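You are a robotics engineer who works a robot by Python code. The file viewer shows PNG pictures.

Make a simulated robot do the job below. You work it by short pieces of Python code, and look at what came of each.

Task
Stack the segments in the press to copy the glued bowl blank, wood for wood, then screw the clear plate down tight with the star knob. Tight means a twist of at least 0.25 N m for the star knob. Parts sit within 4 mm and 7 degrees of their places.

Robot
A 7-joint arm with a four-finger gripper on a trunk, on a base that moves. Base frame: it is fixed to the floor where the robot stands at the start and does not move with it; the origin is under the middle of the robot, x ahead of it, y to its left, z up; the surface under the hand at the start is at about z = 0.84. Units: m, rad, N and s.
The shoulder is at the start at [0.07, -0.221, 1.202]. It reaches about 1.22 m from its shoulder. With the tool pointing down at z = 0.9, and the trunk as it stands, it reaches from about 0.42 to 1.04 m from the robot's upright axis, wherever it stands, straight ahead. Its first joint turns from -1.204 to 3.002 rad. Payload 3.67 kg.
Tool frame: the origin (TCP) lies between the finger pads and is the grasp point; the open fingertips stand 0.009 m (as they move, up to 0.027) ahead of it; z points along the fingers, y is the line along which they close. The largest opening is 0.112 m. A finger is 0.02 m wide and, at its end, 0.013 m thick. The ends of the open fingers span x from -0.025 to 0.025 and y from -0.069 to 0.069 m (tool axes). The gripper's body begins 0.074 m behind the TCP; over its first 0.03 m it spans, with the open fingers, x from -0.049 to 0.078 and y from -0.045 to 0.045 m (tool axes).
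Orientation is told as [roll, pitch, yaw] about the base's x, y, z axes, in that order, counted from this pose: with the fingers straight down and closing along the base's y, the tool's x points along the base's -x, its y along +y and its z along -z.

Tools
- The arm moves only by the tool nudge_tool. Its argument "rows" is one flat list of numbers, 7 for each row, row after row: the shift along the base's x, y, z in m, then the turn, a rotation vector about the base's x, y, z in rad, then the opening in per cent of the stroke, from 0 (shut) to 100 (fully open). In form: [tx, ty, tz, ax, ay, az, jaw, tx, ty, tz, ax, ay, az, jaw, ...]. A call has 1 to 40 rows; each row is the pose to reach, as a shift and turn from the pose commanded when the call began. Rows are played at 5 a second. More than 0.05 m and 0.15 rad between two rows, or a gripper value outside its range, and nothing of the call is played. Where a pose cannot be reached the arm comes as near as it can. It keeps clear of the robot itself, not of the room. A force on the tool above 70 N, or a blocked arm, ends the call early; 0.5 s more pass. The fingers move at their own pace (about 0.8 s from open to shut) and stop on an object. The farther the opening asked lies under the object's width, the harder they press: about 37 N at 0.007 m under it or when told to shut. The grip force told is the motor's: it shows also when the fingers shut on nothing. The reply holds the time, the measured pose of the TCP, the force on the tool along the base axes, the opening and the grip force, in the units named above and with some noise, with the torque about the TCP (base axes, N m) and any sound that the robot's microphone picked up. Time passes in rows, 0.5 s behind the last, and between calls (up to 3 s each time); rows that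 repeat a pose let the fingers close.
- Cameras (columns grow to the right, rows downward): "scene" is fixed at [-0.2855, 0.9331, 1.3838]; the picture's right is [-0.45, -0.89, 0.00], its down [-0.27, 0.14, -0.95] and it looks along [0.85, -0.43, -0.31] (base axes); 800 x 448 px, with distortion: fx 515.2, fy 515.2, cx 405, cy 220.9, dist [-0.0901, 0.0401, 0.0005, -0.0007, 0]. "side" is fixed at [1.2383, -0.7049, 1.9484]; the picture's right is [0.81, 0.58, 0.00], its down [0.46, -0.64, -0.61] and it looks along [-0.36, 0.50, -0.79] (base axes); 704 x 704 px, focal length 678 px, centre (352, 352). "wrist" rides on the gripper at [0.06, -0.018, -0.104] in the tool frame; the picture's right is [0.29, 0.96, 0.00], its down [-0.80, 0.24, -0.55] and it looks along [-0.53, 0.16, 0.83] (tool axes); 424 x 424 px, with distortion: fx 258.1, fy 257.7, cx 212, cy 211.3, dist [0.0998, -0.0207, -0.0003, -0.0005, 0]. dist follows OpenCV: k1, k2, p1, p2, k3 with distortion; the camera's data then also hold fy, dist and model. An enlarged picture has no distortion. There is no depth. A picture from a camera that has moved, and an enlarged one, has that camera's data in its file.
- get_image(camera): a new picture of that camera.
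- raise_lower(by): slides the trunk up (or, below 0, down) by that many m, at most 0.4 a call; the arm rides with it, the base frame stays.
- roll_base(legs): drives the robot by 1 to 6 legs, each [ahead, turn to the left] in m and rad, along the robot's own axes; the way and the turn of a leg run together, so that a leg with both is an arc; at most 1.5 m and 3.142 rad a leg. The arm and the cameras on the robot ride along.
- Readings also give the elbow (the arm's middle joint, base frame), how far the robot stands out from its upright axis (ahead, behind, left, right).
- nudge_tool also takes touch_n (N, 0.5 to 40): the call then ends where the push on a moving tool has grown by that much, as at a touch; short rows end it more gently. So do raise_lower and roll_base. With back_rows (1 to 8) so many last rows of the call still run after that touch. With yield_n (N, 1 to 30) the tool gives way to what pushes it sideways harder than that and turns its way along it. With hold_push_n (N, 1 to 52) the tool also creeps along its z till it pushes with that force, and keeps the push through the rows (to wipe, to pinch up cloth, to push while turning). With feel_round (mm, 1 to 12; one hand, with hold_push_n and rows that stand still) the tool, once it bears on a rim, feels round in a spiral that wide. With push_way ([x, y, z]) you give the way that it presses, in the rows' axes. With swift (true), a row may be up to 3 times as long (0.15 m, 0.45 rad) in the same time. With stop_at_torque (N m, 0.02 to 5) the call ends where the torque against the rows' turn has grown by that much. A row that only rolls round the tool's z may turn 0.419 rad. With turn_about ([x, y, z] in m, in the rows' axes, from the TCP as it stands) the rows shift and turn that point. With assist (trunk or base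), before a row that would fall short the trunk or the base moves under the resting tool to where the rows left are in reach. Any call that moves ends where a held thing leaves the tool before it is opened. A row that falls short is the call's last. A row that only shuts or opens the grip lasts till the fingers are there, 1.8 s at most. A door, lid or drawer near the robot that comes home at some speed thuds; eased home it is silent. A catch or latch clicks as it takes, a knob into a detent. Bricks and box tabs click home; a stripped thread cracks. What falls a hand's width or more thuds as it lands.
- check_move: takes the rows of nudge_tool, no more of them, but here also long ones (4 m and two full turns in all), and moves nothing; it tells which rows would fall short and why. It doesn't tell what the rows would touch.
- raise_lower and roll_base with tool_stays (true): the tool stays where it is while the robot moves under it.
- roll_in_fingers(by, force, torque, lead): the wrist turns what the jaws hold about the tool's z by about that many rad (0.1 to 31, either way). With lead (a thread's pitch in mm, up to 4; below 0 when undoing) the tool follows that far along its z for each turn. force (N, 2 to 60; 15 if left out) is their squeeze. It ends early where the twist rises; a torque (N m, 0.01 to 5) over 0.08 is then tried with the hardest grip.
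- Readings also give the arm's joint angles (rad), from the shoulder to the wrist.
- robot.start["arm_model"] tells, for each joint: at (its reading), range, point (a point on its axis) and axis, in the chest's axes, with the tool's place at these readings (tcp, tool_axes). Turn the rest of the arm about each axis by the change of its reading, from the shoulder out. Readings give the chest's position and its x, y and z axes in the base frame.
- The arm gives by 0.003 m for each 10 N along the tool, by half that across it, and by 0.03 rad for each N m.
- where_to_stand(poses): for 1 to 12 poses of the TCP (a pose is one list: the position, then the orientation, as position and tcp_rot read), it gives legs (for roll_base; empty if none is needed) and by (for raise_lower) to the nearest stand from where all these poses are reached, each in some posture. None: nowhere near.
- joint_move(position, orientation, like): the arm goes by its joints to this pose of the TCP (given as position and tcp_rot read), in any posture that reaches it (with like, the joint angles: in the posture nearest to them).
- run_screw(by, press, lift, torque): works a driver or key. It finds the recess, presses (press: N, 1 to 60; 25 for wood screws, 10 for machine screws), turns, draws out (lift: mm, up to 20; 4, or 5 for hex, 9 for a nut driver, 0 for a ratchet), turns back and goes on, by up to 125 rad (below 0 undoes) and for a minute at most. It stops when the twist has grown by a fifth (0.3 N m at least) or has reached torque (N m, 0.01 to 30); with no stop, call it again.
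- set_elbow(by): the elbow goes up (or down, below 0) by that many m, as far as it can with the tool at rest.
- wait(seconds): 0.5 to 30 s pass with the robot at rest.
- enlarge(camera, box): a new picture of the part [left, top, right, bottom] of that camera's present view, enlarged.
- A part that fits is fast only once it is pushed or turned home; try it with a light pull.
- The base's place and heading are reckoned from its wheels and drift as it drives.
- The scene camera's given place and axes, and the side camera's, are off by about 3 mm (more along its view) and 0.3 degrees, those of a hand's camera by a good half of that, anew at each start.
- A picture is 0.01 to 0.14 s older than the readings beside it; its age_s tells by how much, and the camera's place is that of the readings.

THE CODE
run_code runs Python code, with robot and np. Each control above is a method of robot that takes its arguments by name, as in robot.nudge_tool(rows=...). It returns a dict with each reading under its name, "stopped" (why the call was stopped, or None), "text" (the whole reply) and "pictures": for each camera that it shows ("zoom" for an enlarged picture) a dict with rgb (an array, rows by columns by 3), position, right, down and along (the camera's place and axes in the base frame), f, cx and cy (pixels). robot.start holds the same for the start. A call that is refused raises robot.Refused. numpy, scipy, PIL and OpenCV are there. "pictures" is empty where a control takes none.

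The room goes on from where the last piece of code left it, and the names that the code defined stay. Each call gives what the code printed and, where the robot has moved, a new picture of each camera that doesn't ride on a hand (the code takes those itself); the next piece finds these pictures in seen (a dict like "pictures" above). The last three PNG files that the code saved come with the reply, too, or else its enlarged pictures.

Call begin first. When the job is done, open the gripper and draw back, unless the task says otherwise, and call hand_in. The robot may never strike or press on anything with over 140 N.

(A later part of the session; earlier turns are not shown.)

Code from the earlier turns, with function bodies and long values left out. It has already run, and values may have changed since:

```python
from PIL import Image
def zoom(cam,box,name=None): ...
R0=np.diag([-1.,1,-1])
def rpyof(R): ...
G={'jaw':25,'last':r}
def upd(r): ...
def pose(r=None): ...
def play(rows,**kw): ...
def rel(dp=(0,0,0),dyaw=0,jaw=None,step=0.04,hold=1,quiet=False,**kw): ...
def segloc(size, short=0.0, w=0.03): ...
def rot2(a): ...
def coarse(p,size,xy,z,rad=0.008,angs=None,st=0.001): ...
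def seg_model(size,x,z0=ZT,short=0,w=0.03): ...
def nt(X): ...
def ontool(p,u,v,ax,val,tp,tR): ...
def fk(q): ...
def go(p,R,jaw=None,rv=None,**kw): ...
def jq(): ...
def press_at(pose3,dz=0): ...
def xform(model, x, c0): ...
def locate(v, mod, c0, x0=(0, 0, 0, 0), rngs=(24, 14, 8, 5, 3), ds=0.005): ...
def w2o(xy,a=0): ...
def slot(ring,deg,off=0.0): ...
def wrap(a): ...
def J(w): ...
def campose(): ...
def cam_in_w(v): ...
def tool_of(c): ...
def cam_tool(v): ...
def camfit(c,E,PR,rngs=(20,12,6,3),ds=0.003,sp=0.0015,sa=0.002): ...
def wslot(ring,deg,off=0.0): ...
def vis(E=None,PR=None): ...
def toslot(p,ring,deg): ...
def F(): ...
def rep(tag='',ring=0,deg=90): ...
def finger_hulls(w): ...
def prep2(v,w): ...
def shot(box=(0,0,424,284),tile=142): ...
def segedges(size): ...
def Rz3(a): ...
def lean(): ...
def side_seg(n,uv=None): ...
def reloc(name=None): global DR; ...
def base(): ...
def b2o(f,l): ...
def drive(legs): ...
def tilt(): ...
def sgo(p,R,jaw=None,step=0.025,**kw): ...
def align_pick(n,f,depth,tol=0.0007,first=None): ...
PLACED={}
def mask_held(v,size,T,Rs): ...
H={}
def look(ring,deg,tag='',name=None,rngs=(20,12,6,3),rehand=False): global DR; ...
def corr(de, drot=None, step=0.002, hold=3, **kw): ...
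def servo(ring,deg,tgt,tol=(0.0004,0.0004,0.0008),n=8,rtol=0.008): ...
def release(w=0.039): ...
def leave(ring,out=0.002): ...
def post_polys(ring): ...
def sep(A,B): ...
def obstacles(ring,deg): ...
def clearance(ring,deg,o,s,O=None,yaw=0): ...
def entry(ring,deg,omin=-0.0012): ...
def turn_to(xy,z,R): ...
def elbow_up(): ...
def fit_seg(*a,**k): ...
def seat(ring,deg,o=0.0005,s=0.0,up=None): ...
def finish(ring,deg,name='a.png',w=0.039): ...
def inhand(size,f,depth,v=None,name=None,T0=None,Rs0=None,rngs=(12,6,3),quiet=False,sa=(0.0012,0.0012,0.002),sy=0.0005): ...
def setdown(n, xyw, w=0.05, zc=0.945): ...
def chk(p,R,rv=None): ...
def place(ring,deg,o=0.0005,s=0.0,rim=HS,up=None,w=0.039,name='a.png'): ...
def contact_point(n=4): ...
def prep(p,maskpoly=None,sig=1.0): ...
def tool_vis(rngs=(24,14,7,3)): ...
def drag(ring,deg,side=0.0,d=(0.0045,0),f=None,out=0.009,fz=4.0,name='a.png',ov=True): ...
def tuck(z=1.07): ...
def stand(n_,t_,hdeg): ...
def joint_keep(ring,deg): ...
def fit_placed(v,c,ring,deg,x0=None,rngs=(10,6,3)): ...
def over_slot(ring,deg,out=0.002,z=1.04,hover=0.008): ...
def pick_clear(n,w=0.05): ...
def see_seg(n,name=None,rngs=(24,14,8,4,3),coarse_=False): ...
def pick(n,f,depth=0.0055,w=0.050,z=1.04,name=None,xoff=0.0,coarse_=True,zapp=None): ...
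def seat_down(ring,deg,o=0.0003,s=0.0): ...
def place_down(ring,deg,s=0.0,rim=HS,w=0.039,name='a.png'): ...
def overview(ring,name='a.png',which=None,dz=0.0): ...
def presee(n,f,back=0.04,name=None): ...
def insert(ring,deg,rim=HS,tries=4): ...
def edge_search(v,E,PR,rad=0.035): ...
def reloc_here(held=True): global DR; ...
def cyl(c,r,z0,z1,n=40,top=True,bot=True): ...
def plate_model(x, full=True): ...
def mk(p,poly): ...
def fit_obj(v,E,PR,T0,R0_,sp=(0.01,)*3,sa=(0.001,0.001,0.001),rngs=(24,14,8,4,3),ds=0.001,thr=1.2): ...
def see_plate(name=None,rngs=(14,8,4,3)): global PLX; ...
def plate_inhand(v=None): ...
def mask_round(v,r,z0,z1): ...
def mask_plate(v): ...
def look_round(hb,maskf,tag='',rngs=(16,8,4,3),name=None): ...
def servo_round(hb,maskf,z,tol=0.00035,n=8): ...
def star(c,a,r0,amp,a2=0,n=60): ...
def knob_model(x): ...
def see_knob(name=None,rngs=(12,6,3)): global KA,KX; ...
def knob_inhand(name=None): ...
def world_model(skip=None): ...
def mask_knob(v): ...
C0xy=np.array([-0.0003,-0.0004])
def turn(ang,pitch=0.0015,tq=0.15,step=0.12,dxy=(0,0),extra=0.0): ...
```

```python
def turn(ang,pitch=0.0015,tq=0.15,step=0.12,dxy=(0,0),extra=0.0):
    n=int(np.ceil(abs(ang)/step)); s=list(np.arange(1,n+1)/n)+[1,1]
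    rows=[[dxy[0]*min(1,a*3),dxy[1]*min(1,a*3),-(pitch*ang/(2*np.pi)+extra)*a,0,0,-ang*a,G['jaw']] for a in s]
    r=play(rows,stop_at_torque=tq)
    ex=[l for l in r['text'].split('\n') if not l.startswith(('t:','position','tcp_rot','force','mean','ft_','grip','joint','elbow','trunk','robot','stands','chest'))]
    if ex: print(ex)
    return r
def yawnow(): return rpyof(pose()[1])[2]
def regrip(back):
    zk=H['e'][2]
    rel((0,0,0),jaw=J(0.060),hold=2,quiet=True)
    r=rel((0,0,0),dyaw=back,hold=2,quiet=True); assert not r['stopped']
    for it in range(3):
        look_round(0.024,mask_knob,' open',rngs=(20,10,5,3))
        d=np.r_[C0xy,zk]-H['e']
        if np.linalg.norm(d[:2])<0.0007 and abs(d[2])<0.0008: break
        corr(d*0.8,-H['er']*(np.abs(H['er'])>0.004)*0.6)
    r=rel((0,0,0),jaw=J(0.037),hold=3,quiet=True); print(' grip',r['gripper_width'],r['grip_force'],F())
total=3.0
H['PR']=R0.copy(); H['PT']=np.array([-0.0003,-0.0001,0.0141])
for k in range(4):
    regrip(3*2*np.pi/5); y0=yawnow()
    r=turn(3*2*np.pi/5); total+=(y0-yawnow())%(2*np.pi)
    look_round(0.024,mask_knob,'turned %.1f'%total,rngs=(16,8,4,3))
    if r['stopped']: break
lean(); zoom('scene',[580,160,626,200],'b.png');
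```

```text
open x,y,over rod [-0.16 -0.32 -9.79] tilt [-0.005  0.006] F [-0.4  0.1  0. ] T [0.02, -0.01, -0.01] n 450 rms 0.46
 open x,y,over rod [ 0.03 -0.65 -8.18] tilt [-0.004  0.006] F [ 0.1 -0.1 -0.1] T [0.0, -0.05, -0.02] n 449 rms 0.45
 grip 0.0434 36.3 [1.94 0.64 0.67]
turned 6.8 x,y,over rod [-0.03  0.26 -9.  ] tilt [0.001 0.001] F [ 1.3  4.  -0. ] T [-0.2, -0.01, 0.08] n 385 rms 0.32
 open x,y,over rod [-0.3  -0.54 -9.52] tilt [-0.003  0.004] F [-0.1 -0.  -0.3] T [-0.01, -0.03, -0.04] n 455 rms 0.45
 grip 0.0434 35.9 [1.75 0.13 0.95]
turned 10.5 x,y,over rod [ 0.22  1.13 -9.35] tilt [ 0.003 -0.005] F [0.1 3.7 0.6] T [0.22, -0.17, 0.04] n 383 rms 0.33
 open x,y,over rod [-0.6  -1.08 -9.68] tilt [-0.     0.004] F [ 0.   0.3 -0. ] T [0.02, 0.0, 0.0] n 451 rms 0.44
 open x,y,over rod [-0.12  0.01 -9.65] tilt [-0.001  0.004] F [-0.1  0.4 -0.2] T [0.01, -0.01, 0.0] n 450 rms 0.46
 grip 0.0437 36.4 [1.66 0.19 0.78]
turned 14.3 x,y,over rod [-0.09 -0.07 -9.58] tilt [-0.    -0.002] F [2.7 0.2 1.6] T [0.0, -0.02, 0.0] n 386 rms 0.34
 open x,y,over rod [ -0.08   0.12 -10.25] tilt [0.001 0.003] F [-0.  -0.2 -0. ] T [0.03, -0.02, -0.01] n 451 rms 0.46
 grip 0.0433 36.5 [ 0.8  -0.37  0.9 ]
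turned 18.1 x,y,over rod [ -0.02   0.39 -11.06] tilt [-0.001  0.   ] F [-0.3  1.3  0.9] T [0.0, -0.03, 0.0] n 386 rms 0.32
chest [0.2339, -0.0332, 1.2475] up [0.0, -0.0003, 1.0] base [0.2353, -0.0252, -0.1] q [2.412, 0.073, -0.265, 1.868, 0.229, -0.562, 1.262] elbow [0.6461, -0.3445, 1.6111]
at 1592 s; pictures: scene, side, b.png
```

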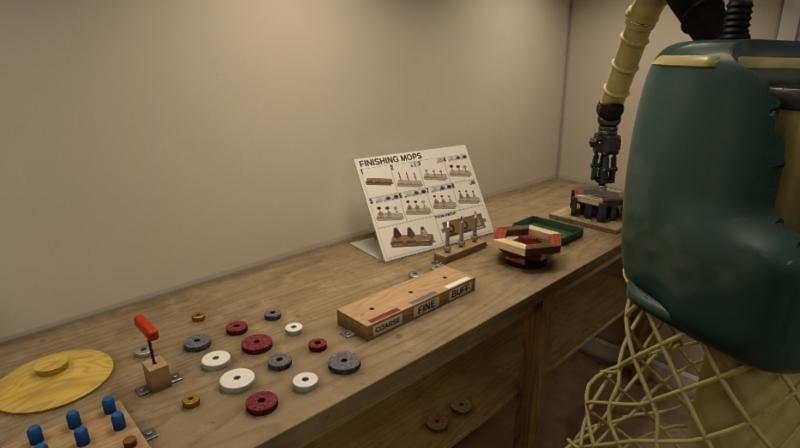

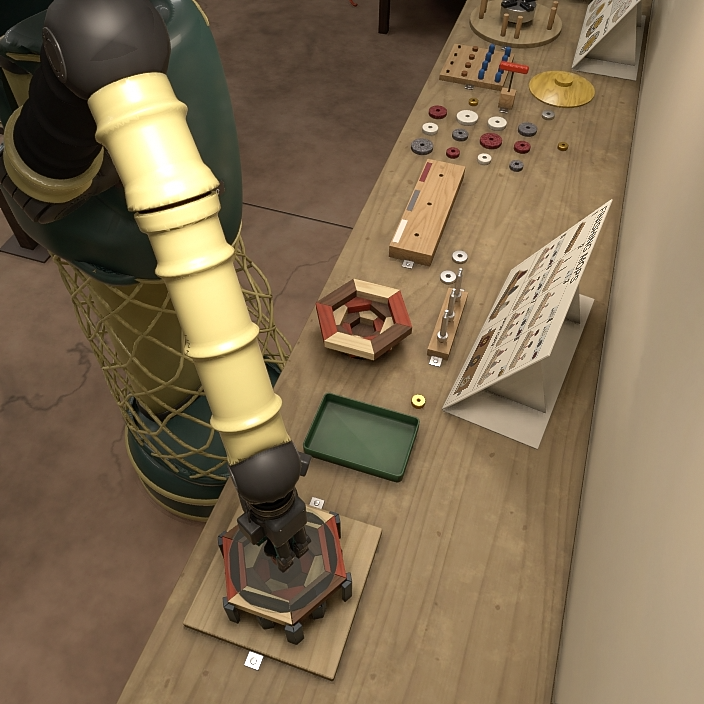

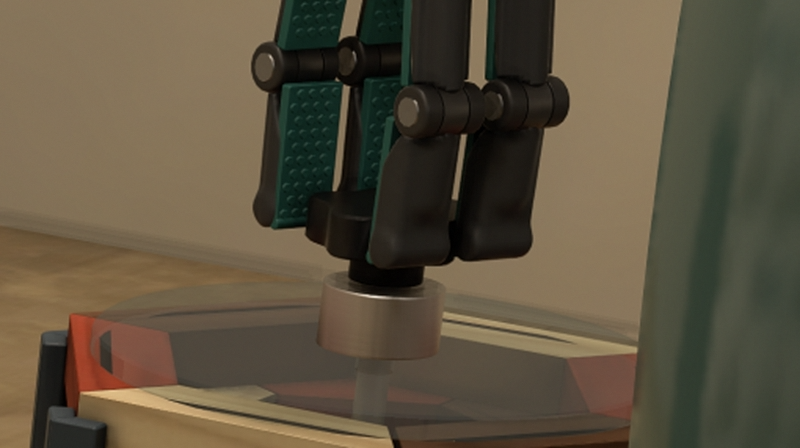

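```python
def regrip(back,w=0.037):
    zk=-0.0071-total*0.0015/(2*np.pi)
    rel((0,0,0),jaw=J(0.060),hold=2,quiet=True)
    r=rel((0,0,0),dyaw=back,hold=2,quiet=True); assert not r['stopped']
    for it in range(3):
        look_round(0.024,mask_knob,' open',rngs=(20,10,5,3))
        d=np.r_[C0xy,zk]-H['e']
        if np.linalg.norm(d[:2])<0.0007 and abs(d[2])<0.0008: break
        corr(d*0.8,-H['er']*(np.abs(H['er'])>0.004)*0.6)
    r=rel((0,0,0),jaw=J(w),hold=3,quiet=True); print(' grip',r['gripper_width'],r['grip_force'],F())
for k in range(2):
    regrip(3*2*np.pi/5,0.0405); y0=yawnow()
    r=turn(3*2*np.pi/5,step=0.10); total+=(y0-yawnow())%(2*np.pi)
    look_round(0.024,mask_knob,'turned %.1f'%total,rngs=(16,8,4,3))
    if r['stopped']: break
zoom('scene',[591,172,615,192],'b.png');
```

```text
open x,y,over rod [  0.35  -0.03 -11.37] tilt [0.    0.002] F [-0.   0.2 -0.1] T [0.03, 0.02, -0.02] n 449 rms 0.47
 open x,y,over rod [ -0.39  -0.66 -11.41] tilt [-0.     0.003] F [-0.2 -0.1 -0.1] T [0.0, -0.01, 0.02] n 452 rms 0.45
 grip 0.0436 18.3 [2.27 0.96 0.67]
turned 21.8 x,y,over rod [ -0.     0.21 -12.25] tilt [ 0.003 -0.002] F [1.6 2.7 1.2] T [0.01, -0.02, 0.05] n 385 rms 0.33
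 open x,y,over rod [ -0.61  -0.35 -12.43] tilt [-0.    -0.002] F [-0.2 -0.1  0. ] T [0.01, -0.02, -0.02] n 454 rms 0.45
 grip 0.0438 18.0 [1.91 0.62 0.94]
['stopped in row 37: the torque grew by the amount asked; the commanded pose is now the measured one']
turned 25.4 x,y,over rod [ -0.09   0.67 -12.89] tilt [ 0.007 -0.001] F [-2.   2.2  0.6] T [0.04, -0.01, -0.16] n 375 rms 0.47
at 1631 s; pictures: scene, side, b.png
```

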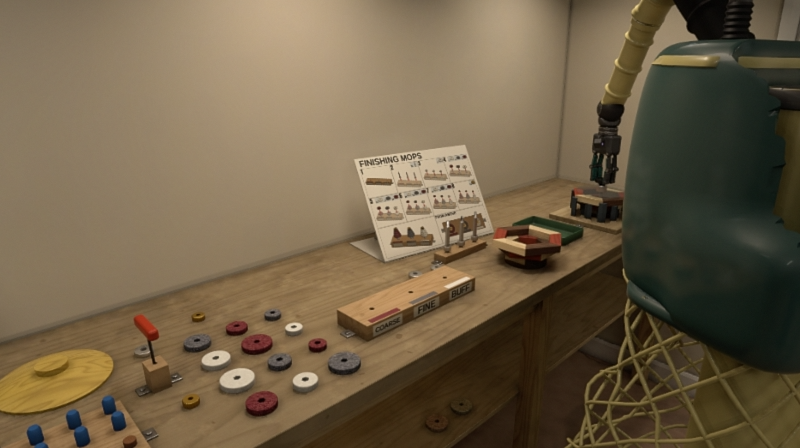

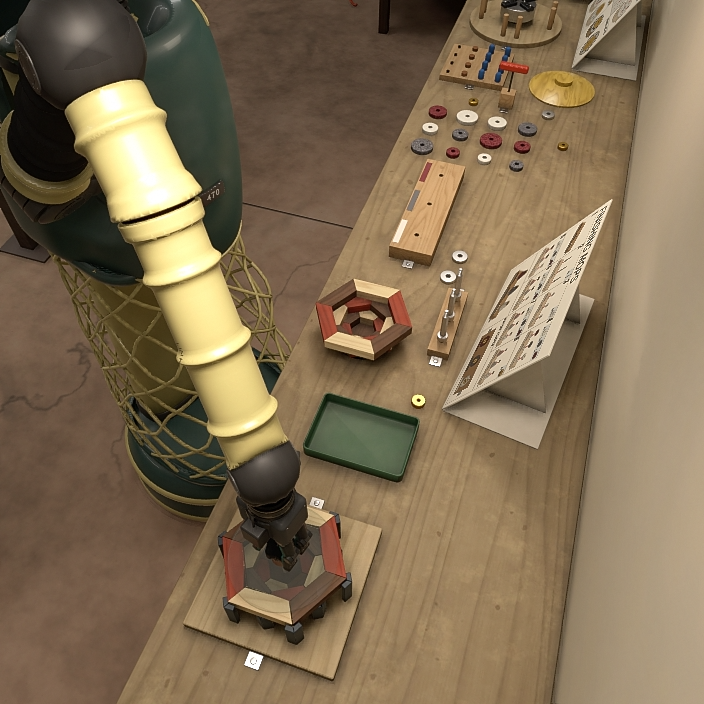

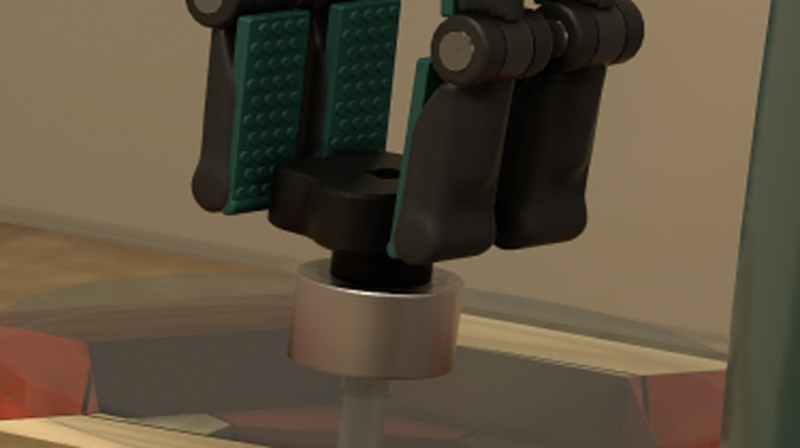

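```python
def tz(n=3):
    v=[]
    for i in range(n): r=upd(robot.wait(seconds=0.5)); v.append(r['ft_torque'][2])
    return float(np.mean(v))
def extra(r): return [l for l in r['text'].split('\n') if not l.startswith(('t:','position','tcp_rot','force','mean','ft_','grip','joint','elbow','trunk','robot','stands','chest'))]
print('start',tz(),yawnow())
r=rel((0,0,0),jaw=J(0.036),hold=3,quiet=True); print(r['gripper_width'],r['grip_force'],tz(),F())
for i in range(40):
    r=rel((0,0,0),dyaw=-0.015,hold=2,quiet=True); t_=tz(2); print(i,round(yawnow(),3),round(t_,3),F().round(1),extra(r))
    if t_>0.44: break
zoom('scene',[591,172,615,192],'b.png');
```

```text
start -0.10666666666666667 -1.5869999999999997
0.0438 35.2 0.016666666666666666 [-0.31  1.33  0.59]
0 -1.59 0.115 [-0.5  1.9  0.8] []
1 -1.607 0.115 [-0.6  1.5  0.7] []
2 -1.622 0.105 [-0.4  1.4  0.7] []
3 -1.637 0.11 [-0.5  1.6  0.8] []
4 -1.653 0.095 [-0.6  1.5  0.8] []
5 -1.667 0.06 [-0.7  2.   0.8] []
6 -1.684 0.115 [-0.7  1.6  0.6] []
7 -1.696 0.095 [-0.6  1.   0.7] []
8 -1.713 0.11 [-0.7  1.2  0.6] []
9 -1.726 0.08 [-0.1  2.   0.8] []
10 -1.743 0.105 [-0.3  1.2  0.4] []
11 -1.757 0.095 [ 2.6 -0.5  1.4] []
12 -1.771 0.105 [ 3.  -0.7  1.2] []
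13 -1.786 0.135 [ 2.8 -0.8  1.3] []
14 -1.8 0.14 [-0.4  1.3  0.9] []
15 -1.819 0.115 [ 2.9 -0.1  1.1] []
16 -1.831 0.15 [-0.6  1.5  0.5] []
17 -1.846 0.135 [-0.9  1.6  1. ] []
18 -1.86 0.095 [-0.3  1.7  0.9] []
19 -1.876 0.16 [ 2.2 -0.   1.3] []
20 -1.893 0.115 [ 3.1 -0.   1.4] []
21 -1.906 0.145 [3.1 0.3 1.5] []
22 -1.921 0.145 [3.  0.  1.3] []
23 -1.935 0.1 [3.  0.4 1.2] []
24 -1.948 0.085 [3.1 0.2 1. ] []
25 -1.968 0.215 [0.3 1.5 1.3] []
26 -1.981 0.095 [-0.7  1.6  1.2] []
27 -1.996 0.135 [-0.5  1.5  0.3] []
28 -2.01 0.105 [-0.4  1.4  1.1] []
29 -2.025 0.145 [-0.3  1.6 -0.1] []
30 -2.04 0.155 [ 2.5 -0.6  0.1] []
31 -2.054 0.105 [ 3.2 -0.3 -0.1] []
32 -2.074 0.18 [ 2.9 -0.1 -0. ] []
33 -2.088 0.14 [2.9 0.3 0.3] []
34 -2.1 0.12 [ 2.9  0.4 -0.1] []
35 -2.117 0.15 [3.3 0.8 0.2] []
36 -2.132 0.12 [ 3.4  0.8 -0.2] []
37 -2.146 0.145 [ 3.   0.4 -0. ] []
38 -2.157 0.125 [ 2.6 -0.  -0.2] []
39 -2.175 0.155 [-0.6  1.4  0.8] []
at 1703 s; pictures: scene, side, b.png
```

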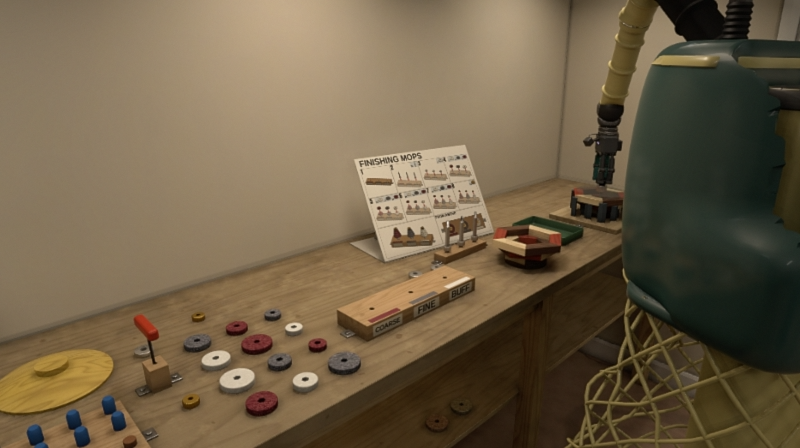

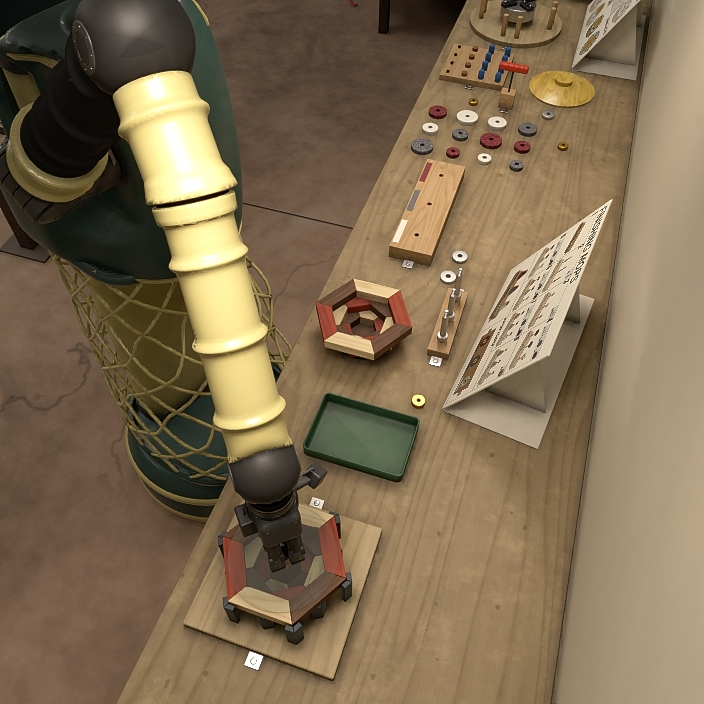

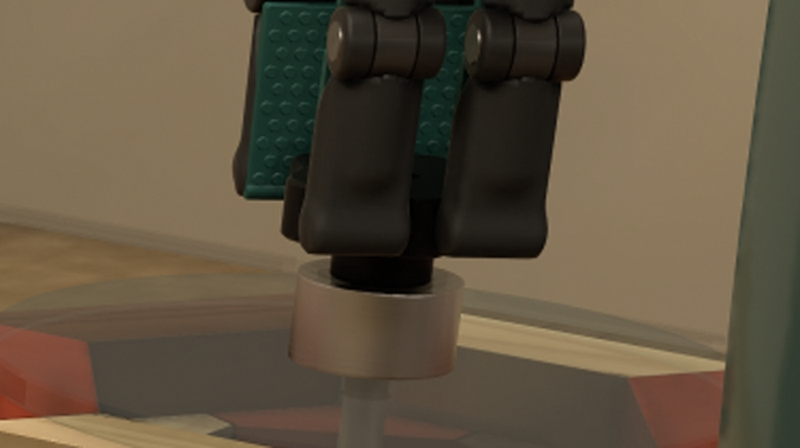

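```python
print(pose(), yawnow(), total)
r=robot.wait(seconds=1)
print(r['text'])
zoom('scene',[560,172,650,226],'b.png')
```

```text
(array([ 0.8941, -0.4841,  0.9986]), array([[ 0.5681,  0.823 ,  0.0009],
       [ 0.823 , -0.5681,  0.003 ],
       [ 0.003 , -0.001 , -1.    ]])) -2.174999999999999 25.414
t: 1704.0
position: [0.8941, -0.4841, 0.9986]
tcp_rot: [-0.002, 0.002, -2.178]
force: [-1.6, 1.0, 0.4]
mean force: [-0.52, 1.31, 0.91]
ft_torque: [0.0, -0.03, 0.07]
gripper_width: 0.0438
grip_force: 35.9
joint angles: [2.393, 0.019, -0.312, 1.868, 0.368, -0.578, 1.522]
elbow: [0.6531, -0.3183, 1.6027]
trunk travel left (down, up): [-0.695, 0.145]
robot x, y, heading: [0.2353, -0.0252, -0.1]
stands out: [0.773, 0.28, 0.3, 0.452]
chest position: [0.2331, -0.0315, 1.2478]
chest axes: [[0.9951, -0.0989, -0.0001], [0.0989, 0.9951, 0.0002], [0.0001, -0.0002, 1.0]]
at 1704 s; pictures: scene, side, b.png
```

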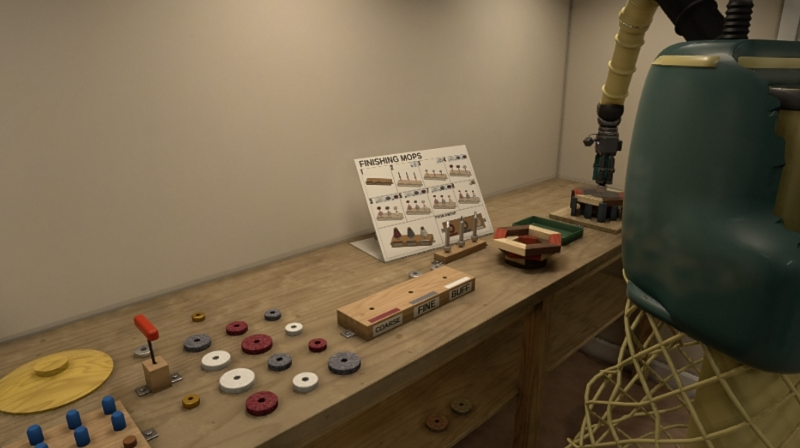

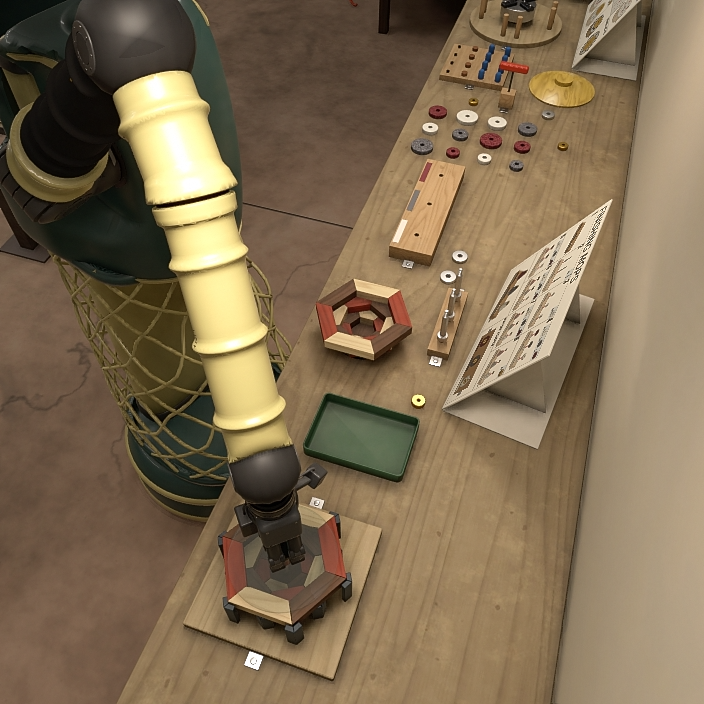

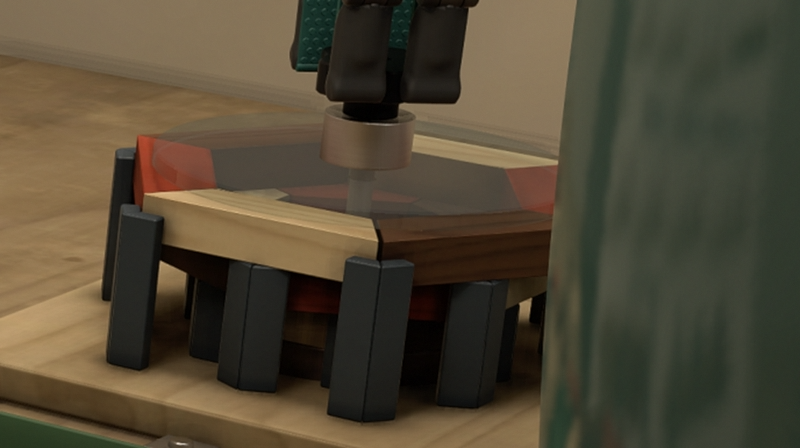

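```python
total=26.0
regrip(3*2*np.pi/5,0.036)
print(pose()[0],yawnow(),tz(4))
r=robot.get_image(camera='wrist'); Image.fromarray(r['pictures']['wrist']['rgb']).resize((848,848)).save('a.png')
zoom('scene',[560,172,650,226],'b.png')
```

```text
open x,y,over rod [ -0.08   0.32 -12.35] tilt [-0.005  0.002] F [ 0.2 -0.2 -0. ] T [0.0, -0.03, 0.0] n 391 rms 0.45
 open x,y,over rod [ -0.56  -0.61 -13.43] tilt [-0.003  0.002] F [0.2 0.1 0.3] T [0.02, 0.02, -0.01] n 397 rms 0.46
 grip 0.0435 29.1 [1.07 0.24 1.48]
[ 0.8936 -0.4856  0.9988] 1.587 -0.0075
at 1717 s; pictures: scene, side, a.png, b.png
```

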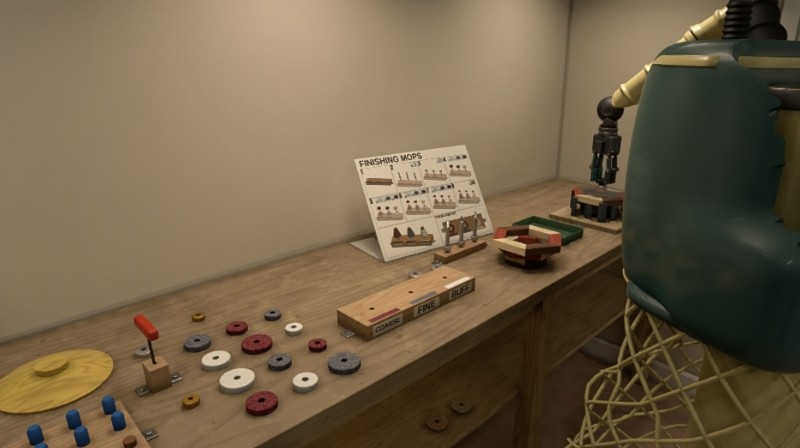

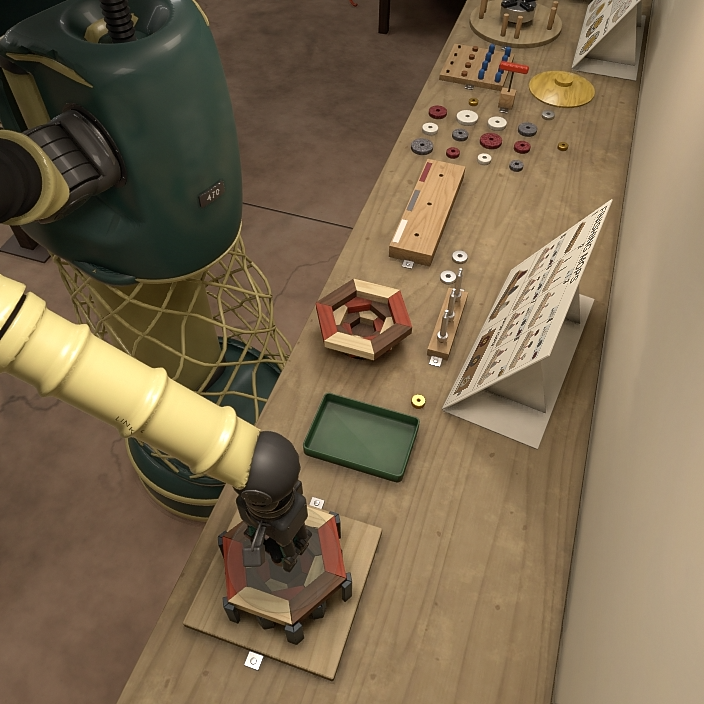

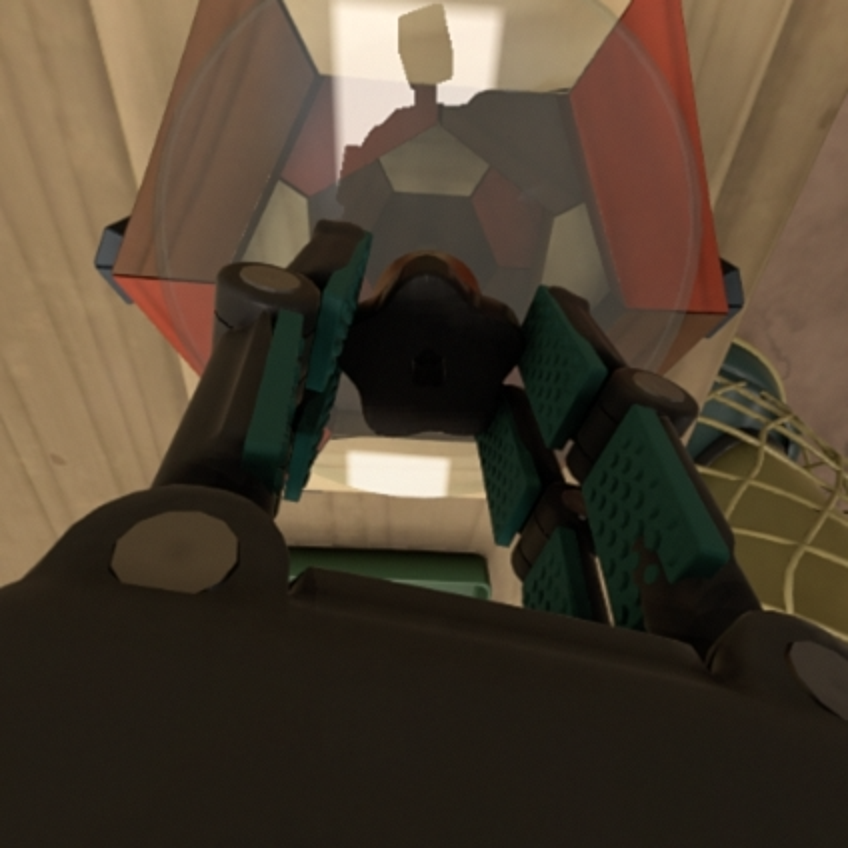

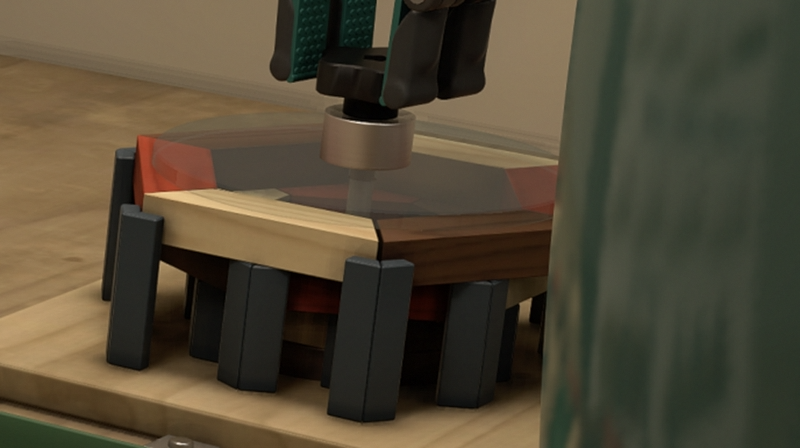

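```python
LOG=[]
def tstep(a=0.1):
    global total
    r=rel((0,0,-0.0015*a/(2*np.pi)),dyaw=-a,hold=2,quiet=True); total+=a
    t0=r['ft_torque'][2]; ex=extra(r)
    t=tz(2)
    LOG.append((total,t0,t)); print(round(total,2),'yaw',r['tcp_rot'][2],'T',t0,round(t,3),'F',F(),'w',r['gripper_width'],r['grip_force'],ex,r['stopped'])
    return max(t,(t+t0)/2),ex
for i in range(12):
    t,ex=tstep(0.1)
    if t>0.36 or ex: break
r=robot.get_image(camera='wrist'); Image.fromarray(r['pictures']['wrist']['rgb']).resize((848,848)).save('a.png')
zoom('scene',[560,172,650,226],'b.png')
```

```text
26.1 yaw 1.496 T 0.24 0.18 F [ 1.32 -2.16  1.7 ] w 0.0435 29.7 [] None
26.2 yaw 1.395 T 0.37 0.19 F [ 2.53 -1.63  1.39] w 0.0435 29.9 [] None
26.3 yaw 1.299 T 0.27 0.19 F [ 2.06 -2.85  1.8 ] w 0.0435 29.1 [] None
26.4 yaw 1.197 T 0.3 0.175 F [ 0.89 -2.81  2.02] w 0.0435 29.6 [] None
26.5 yaw 1.094 T 0.4 0.21 F [ 2.18 -3.1   2.96] w 0.0435 29.9 [] None
26.6 yaw 1.002 T 0.37 0.235 F [ 1.25 -3.83  2.53] w 0.0435 29.9 [] None
26.7 yaw 0.899 T 0.4 0.195 F [-1.87 -0.84  0.9 ] w 0.0435 29.9 [] None
26.8 yaw 0.805 T 0.41 0.225 F [-3.03 -2.6   0.65] w 0.0435 29.1 [] None
26.9 yaw 0.702 T 0.39 0.255 F [-2.71 -1.28  0.53] w 0.0435 29.4 [] None
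27.0 yaw 0.605 T 0.44 0.26 F [-1.09  1.96  0.37] w 0.0435 29.4 [] None
27.1 yaw 0.501 T 0.44 0.25 F [-1.17  1.52  0.96] w 0.0435 29.6 [] None
27.2 yaw 0.404 T 0.57 0.29 F [-0.42  2.33  0.84] w 0.0435 29.3 [] None
at 1737 s; pictures: scene, side, a.png, b.png
```

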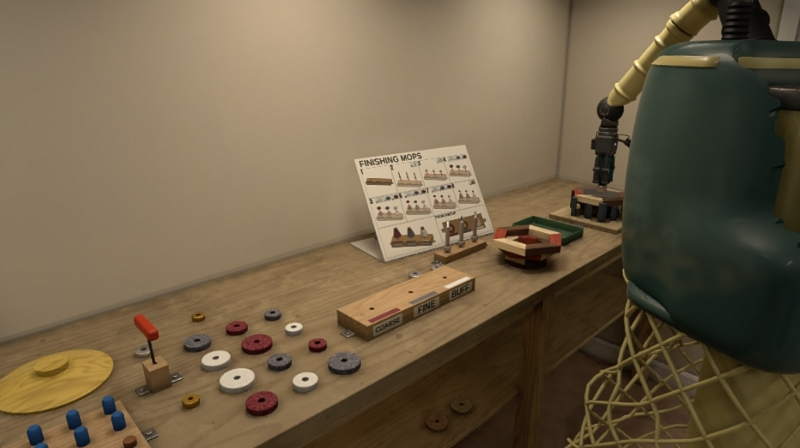

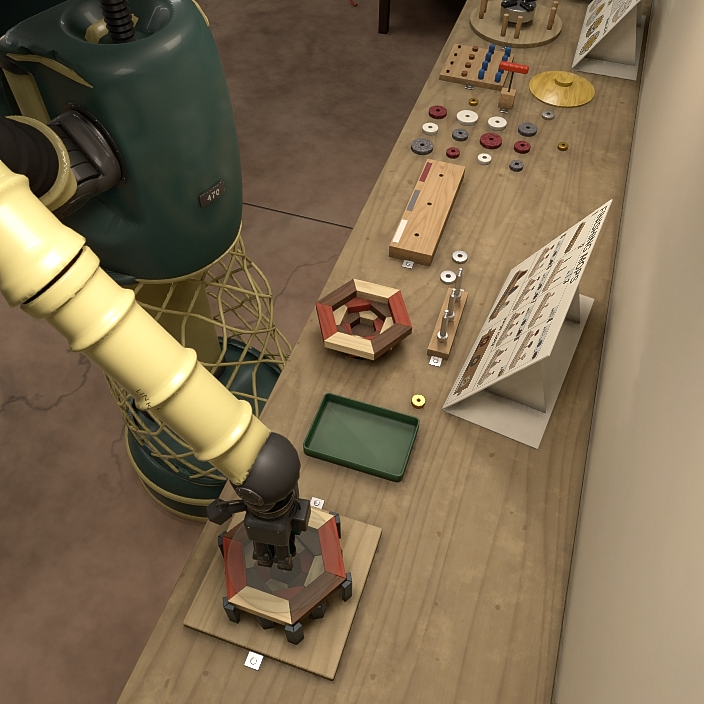

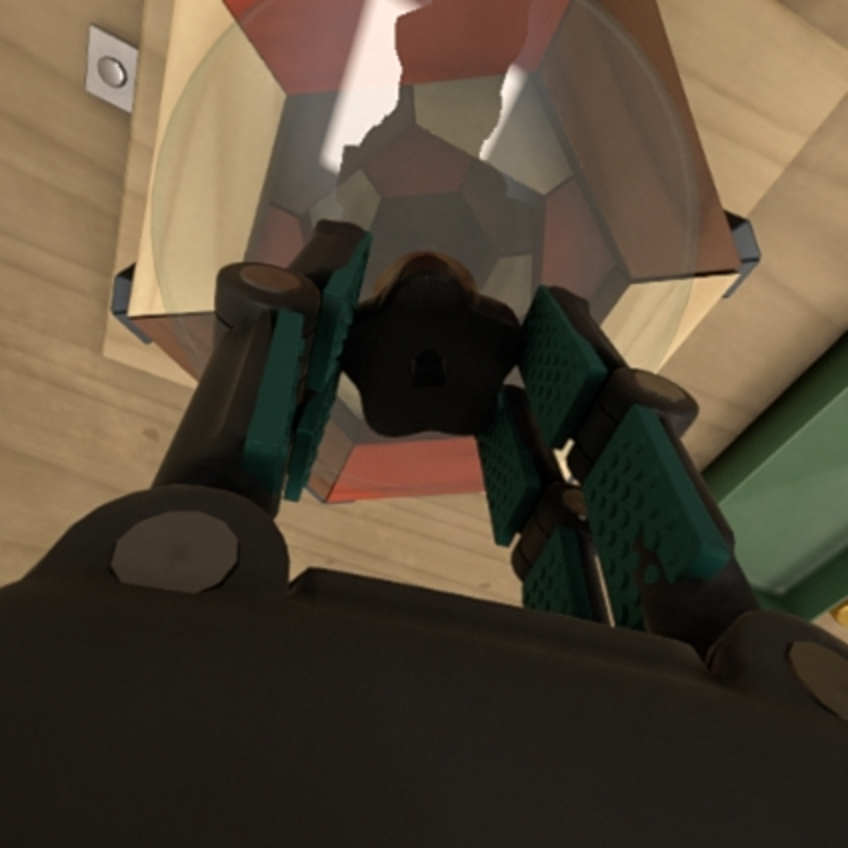

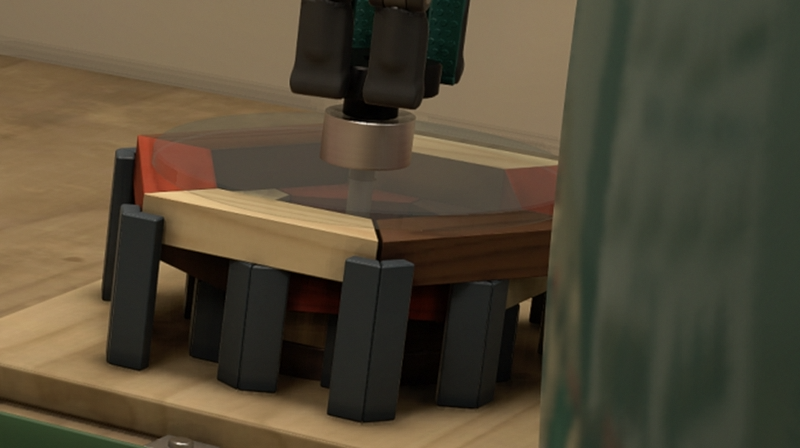

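```python
print('rest',[upd(robot.wait(seconds=0.5))['ft_torque'][2] for i in range(3)])
for k in range(3):
    r=rel((0,0,-0.0015*0.1/(2*np.pi)),dyaw=-0.1,hold=1,quiet=True); total+=0.1
    s=[(r['t'],r['ft_torque'][2],r['tcp_rot'][2])]; ex=extra(r)
    for i in range(5):
        r=upd(robot.wait(seconds=0.5)); s.append((r['t'],r['ft_torque'][2],r['tcp_rot'][2])); ex+=extra(r)
    print(round(total,2),s,ex,F())
    if ex: break
```

```text
rest [0.27, 0.06, 0.16]
27.3 [(1739.0, 0.65, 0.31), (1739.5, 0.38, 0.301), (1740.0, 0.42, 0.297), (1740.5, 0.24, 0.297), (1741.0, 0.12, 0.295), (1741.6, 0.26, 0.295)] [] [-2.49 -0.77  1.26]
27.4 [(1742.2, 0.91, 0.213), (1742.7, 0.95, 0.213), (1743.2, 0.7, 0.212), (1743.7, 0.89, 0.212), (1744.2, 0.85, 0.21), (1744.8, 0.68, 0.21)] [] [-0.61  1.95  1.14]
27.5 [(1745.3, 0.62, 0.107), (1745.8, 0.62, 0.106), (1746.3, 0.61, 0.106), (1746.8, 0.54, 0.106), (1747.3, 0.55, 0.106), (1747.8, 0.52, 0.103)] [] [-2.52  3.28  1.36]
at 1748 s; pictures: scene, side
```

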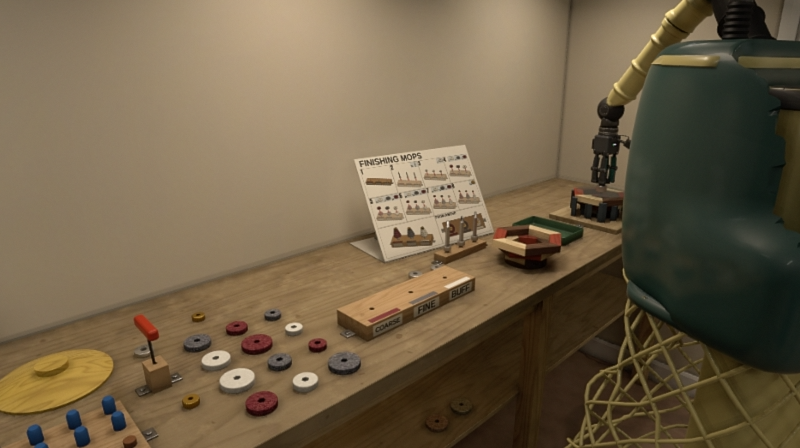

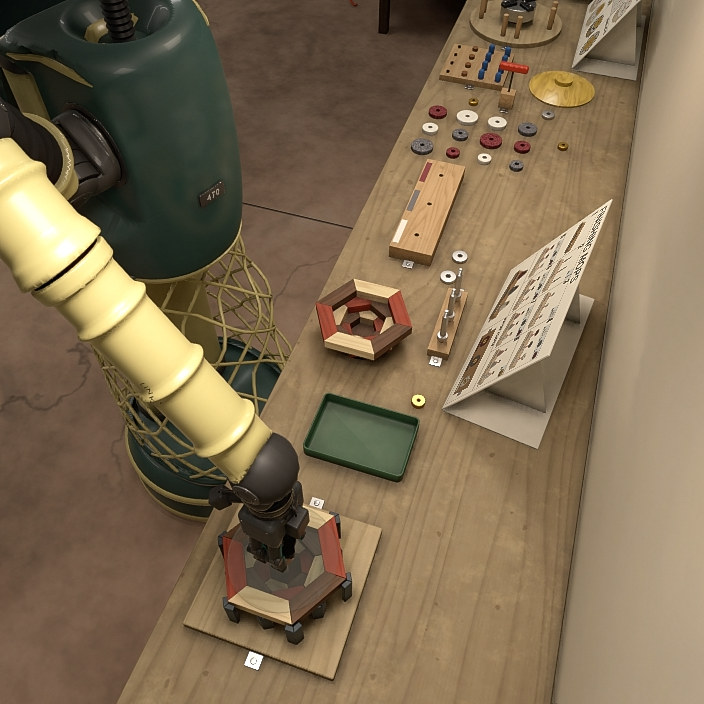

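```python
r=robot.get_image(camera='wrist'); Image.fromarray(r['pictures']['wrist']['rgb']).resize((848,848)).save('a.png')
zoom('scene',[560,172,650,226],'b.png')
r=upd(robot.wait(seconds=1)); print(r['text'])
```

```text
t: 1748.8
position: [0.8932, -0.485, 0.9984]
tcp_rot: [0.008, 0.001, 0.103]
force: [-2.2, 3.8, 1.6]
mean force: [-2.36, 3.3, 1.32]
ft_torque: [-0.04, 0.14, 0.56]
gripper_width: 0.0439
grip_force: 36.2
joint angles: [2.454, 0.424, 0.012, 1.869, -0.579, -0.628, 0.016]
elbow: [0.5854, -0.505, 1.5913]
trunk travel left (down, up): [-0.695, 0.145]
robot x, y, heading: [0.2353, -0.0252, -0.1]
stands out: [0.766, 0.28, 0.3, 0.516]
chest position: [0.2323, -0.0331, 1.2481]
chest axes: [[0.9951, -0.0989, 0.0001], [0.0989, 0.9951, 0.0002], [-0.0001, -0.0002, 1.0]]
at 1749 s; pictures: scene, side, a.png, b.png
```

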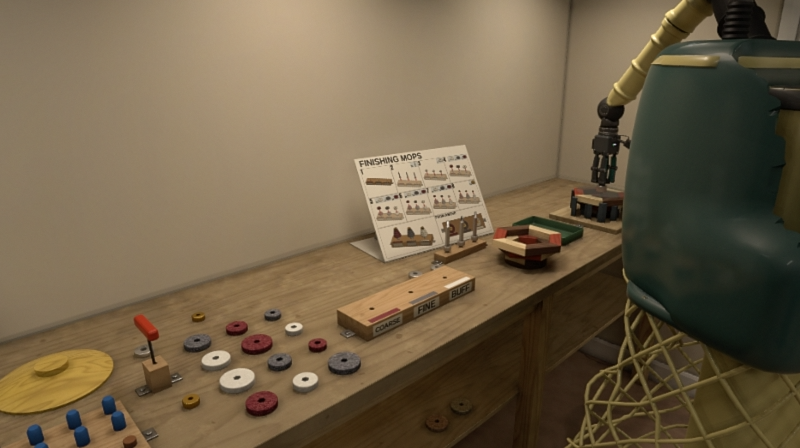

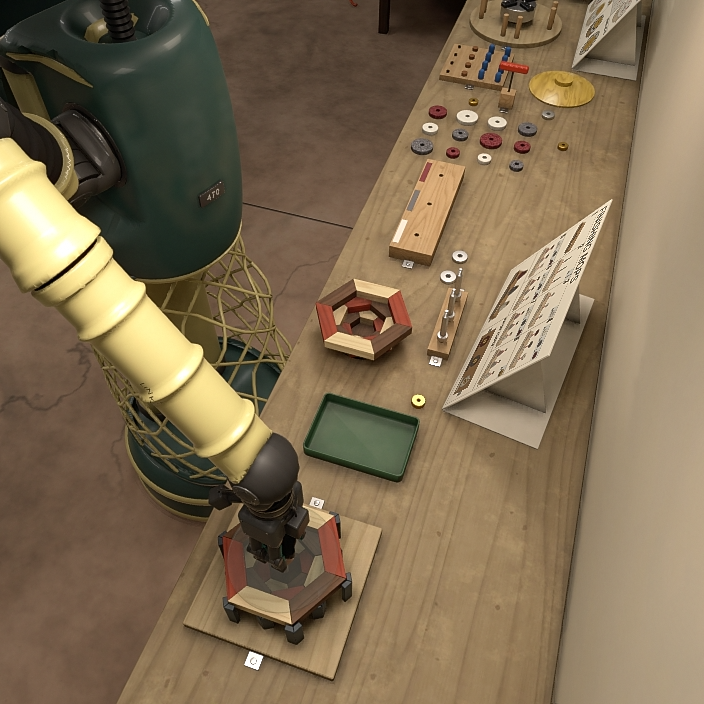

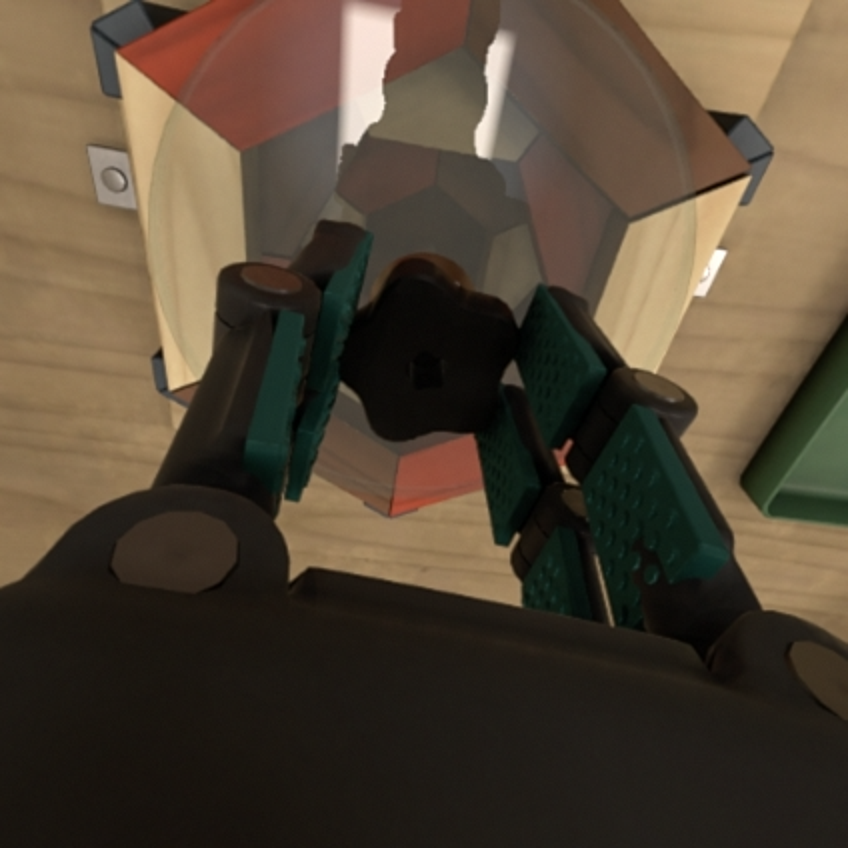

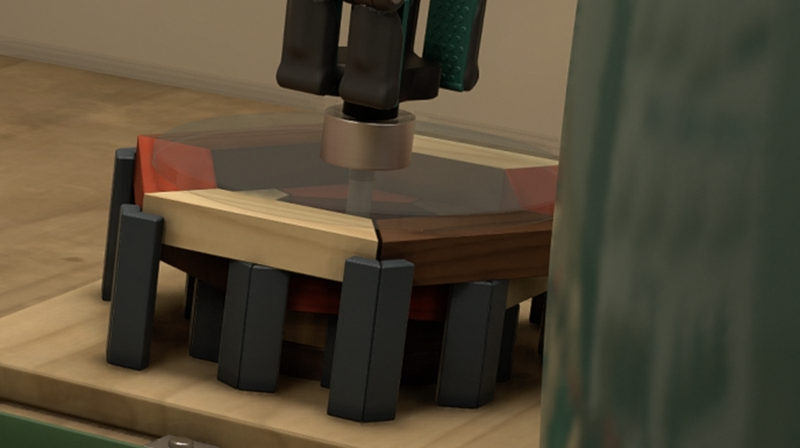

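```python
release(0.064)
r=rel((0,0,0),hold=2,quiet=True); print(r['gripper_width'],F(),r['ft_torque'],extra(r))
r=rel((0,0,0.1),step=0.015); print(extra(r))
overview(2,'a.png',which=[k for k in PLACED if k[0]==2])
zoom('scene',[560,172,650,226],'b.png')
```

```text
open 0.0637 [-0.16  0.57 -0.08] []
0.0637 [ 0.06 -0.07 -0.39] [0.0, 0.01, -0.01] []
t 1753.6 pos [0.8932, -0.4846, 1.0982] rot [0.0, 0.006, 0.085] F [0.5, 0.1, -0.7] T [-0.04, 0.01, -0.01] w 0.0637 gf 0.1 stop None {}
[]
  placed r3@210: out 0.29 side - yaw -0.19 dz 0.23 n 162 rms 0.36
  placed r3@270: out -0.06 side - yaw -0.35 dz -0.40 n 168 rms 0.29
  placed r3@330: out -0.03 side - yaw -0.57 dz -0.01 n 168 rms 0.16
  placed r3@30: out 0.34 side - yaw -0.19 dz -0.08 n 168 rms 0.14
  placed r3@90: out 0.21 side - yaw -0.28 dz -0.31 n 168 rms 0.23
  placed r3@150: out 0.32 side - yaw -0.26 dz 0.03 n 167 rms 0.34
at 1755 s; pictures: scene, side, a.png, b.png
```

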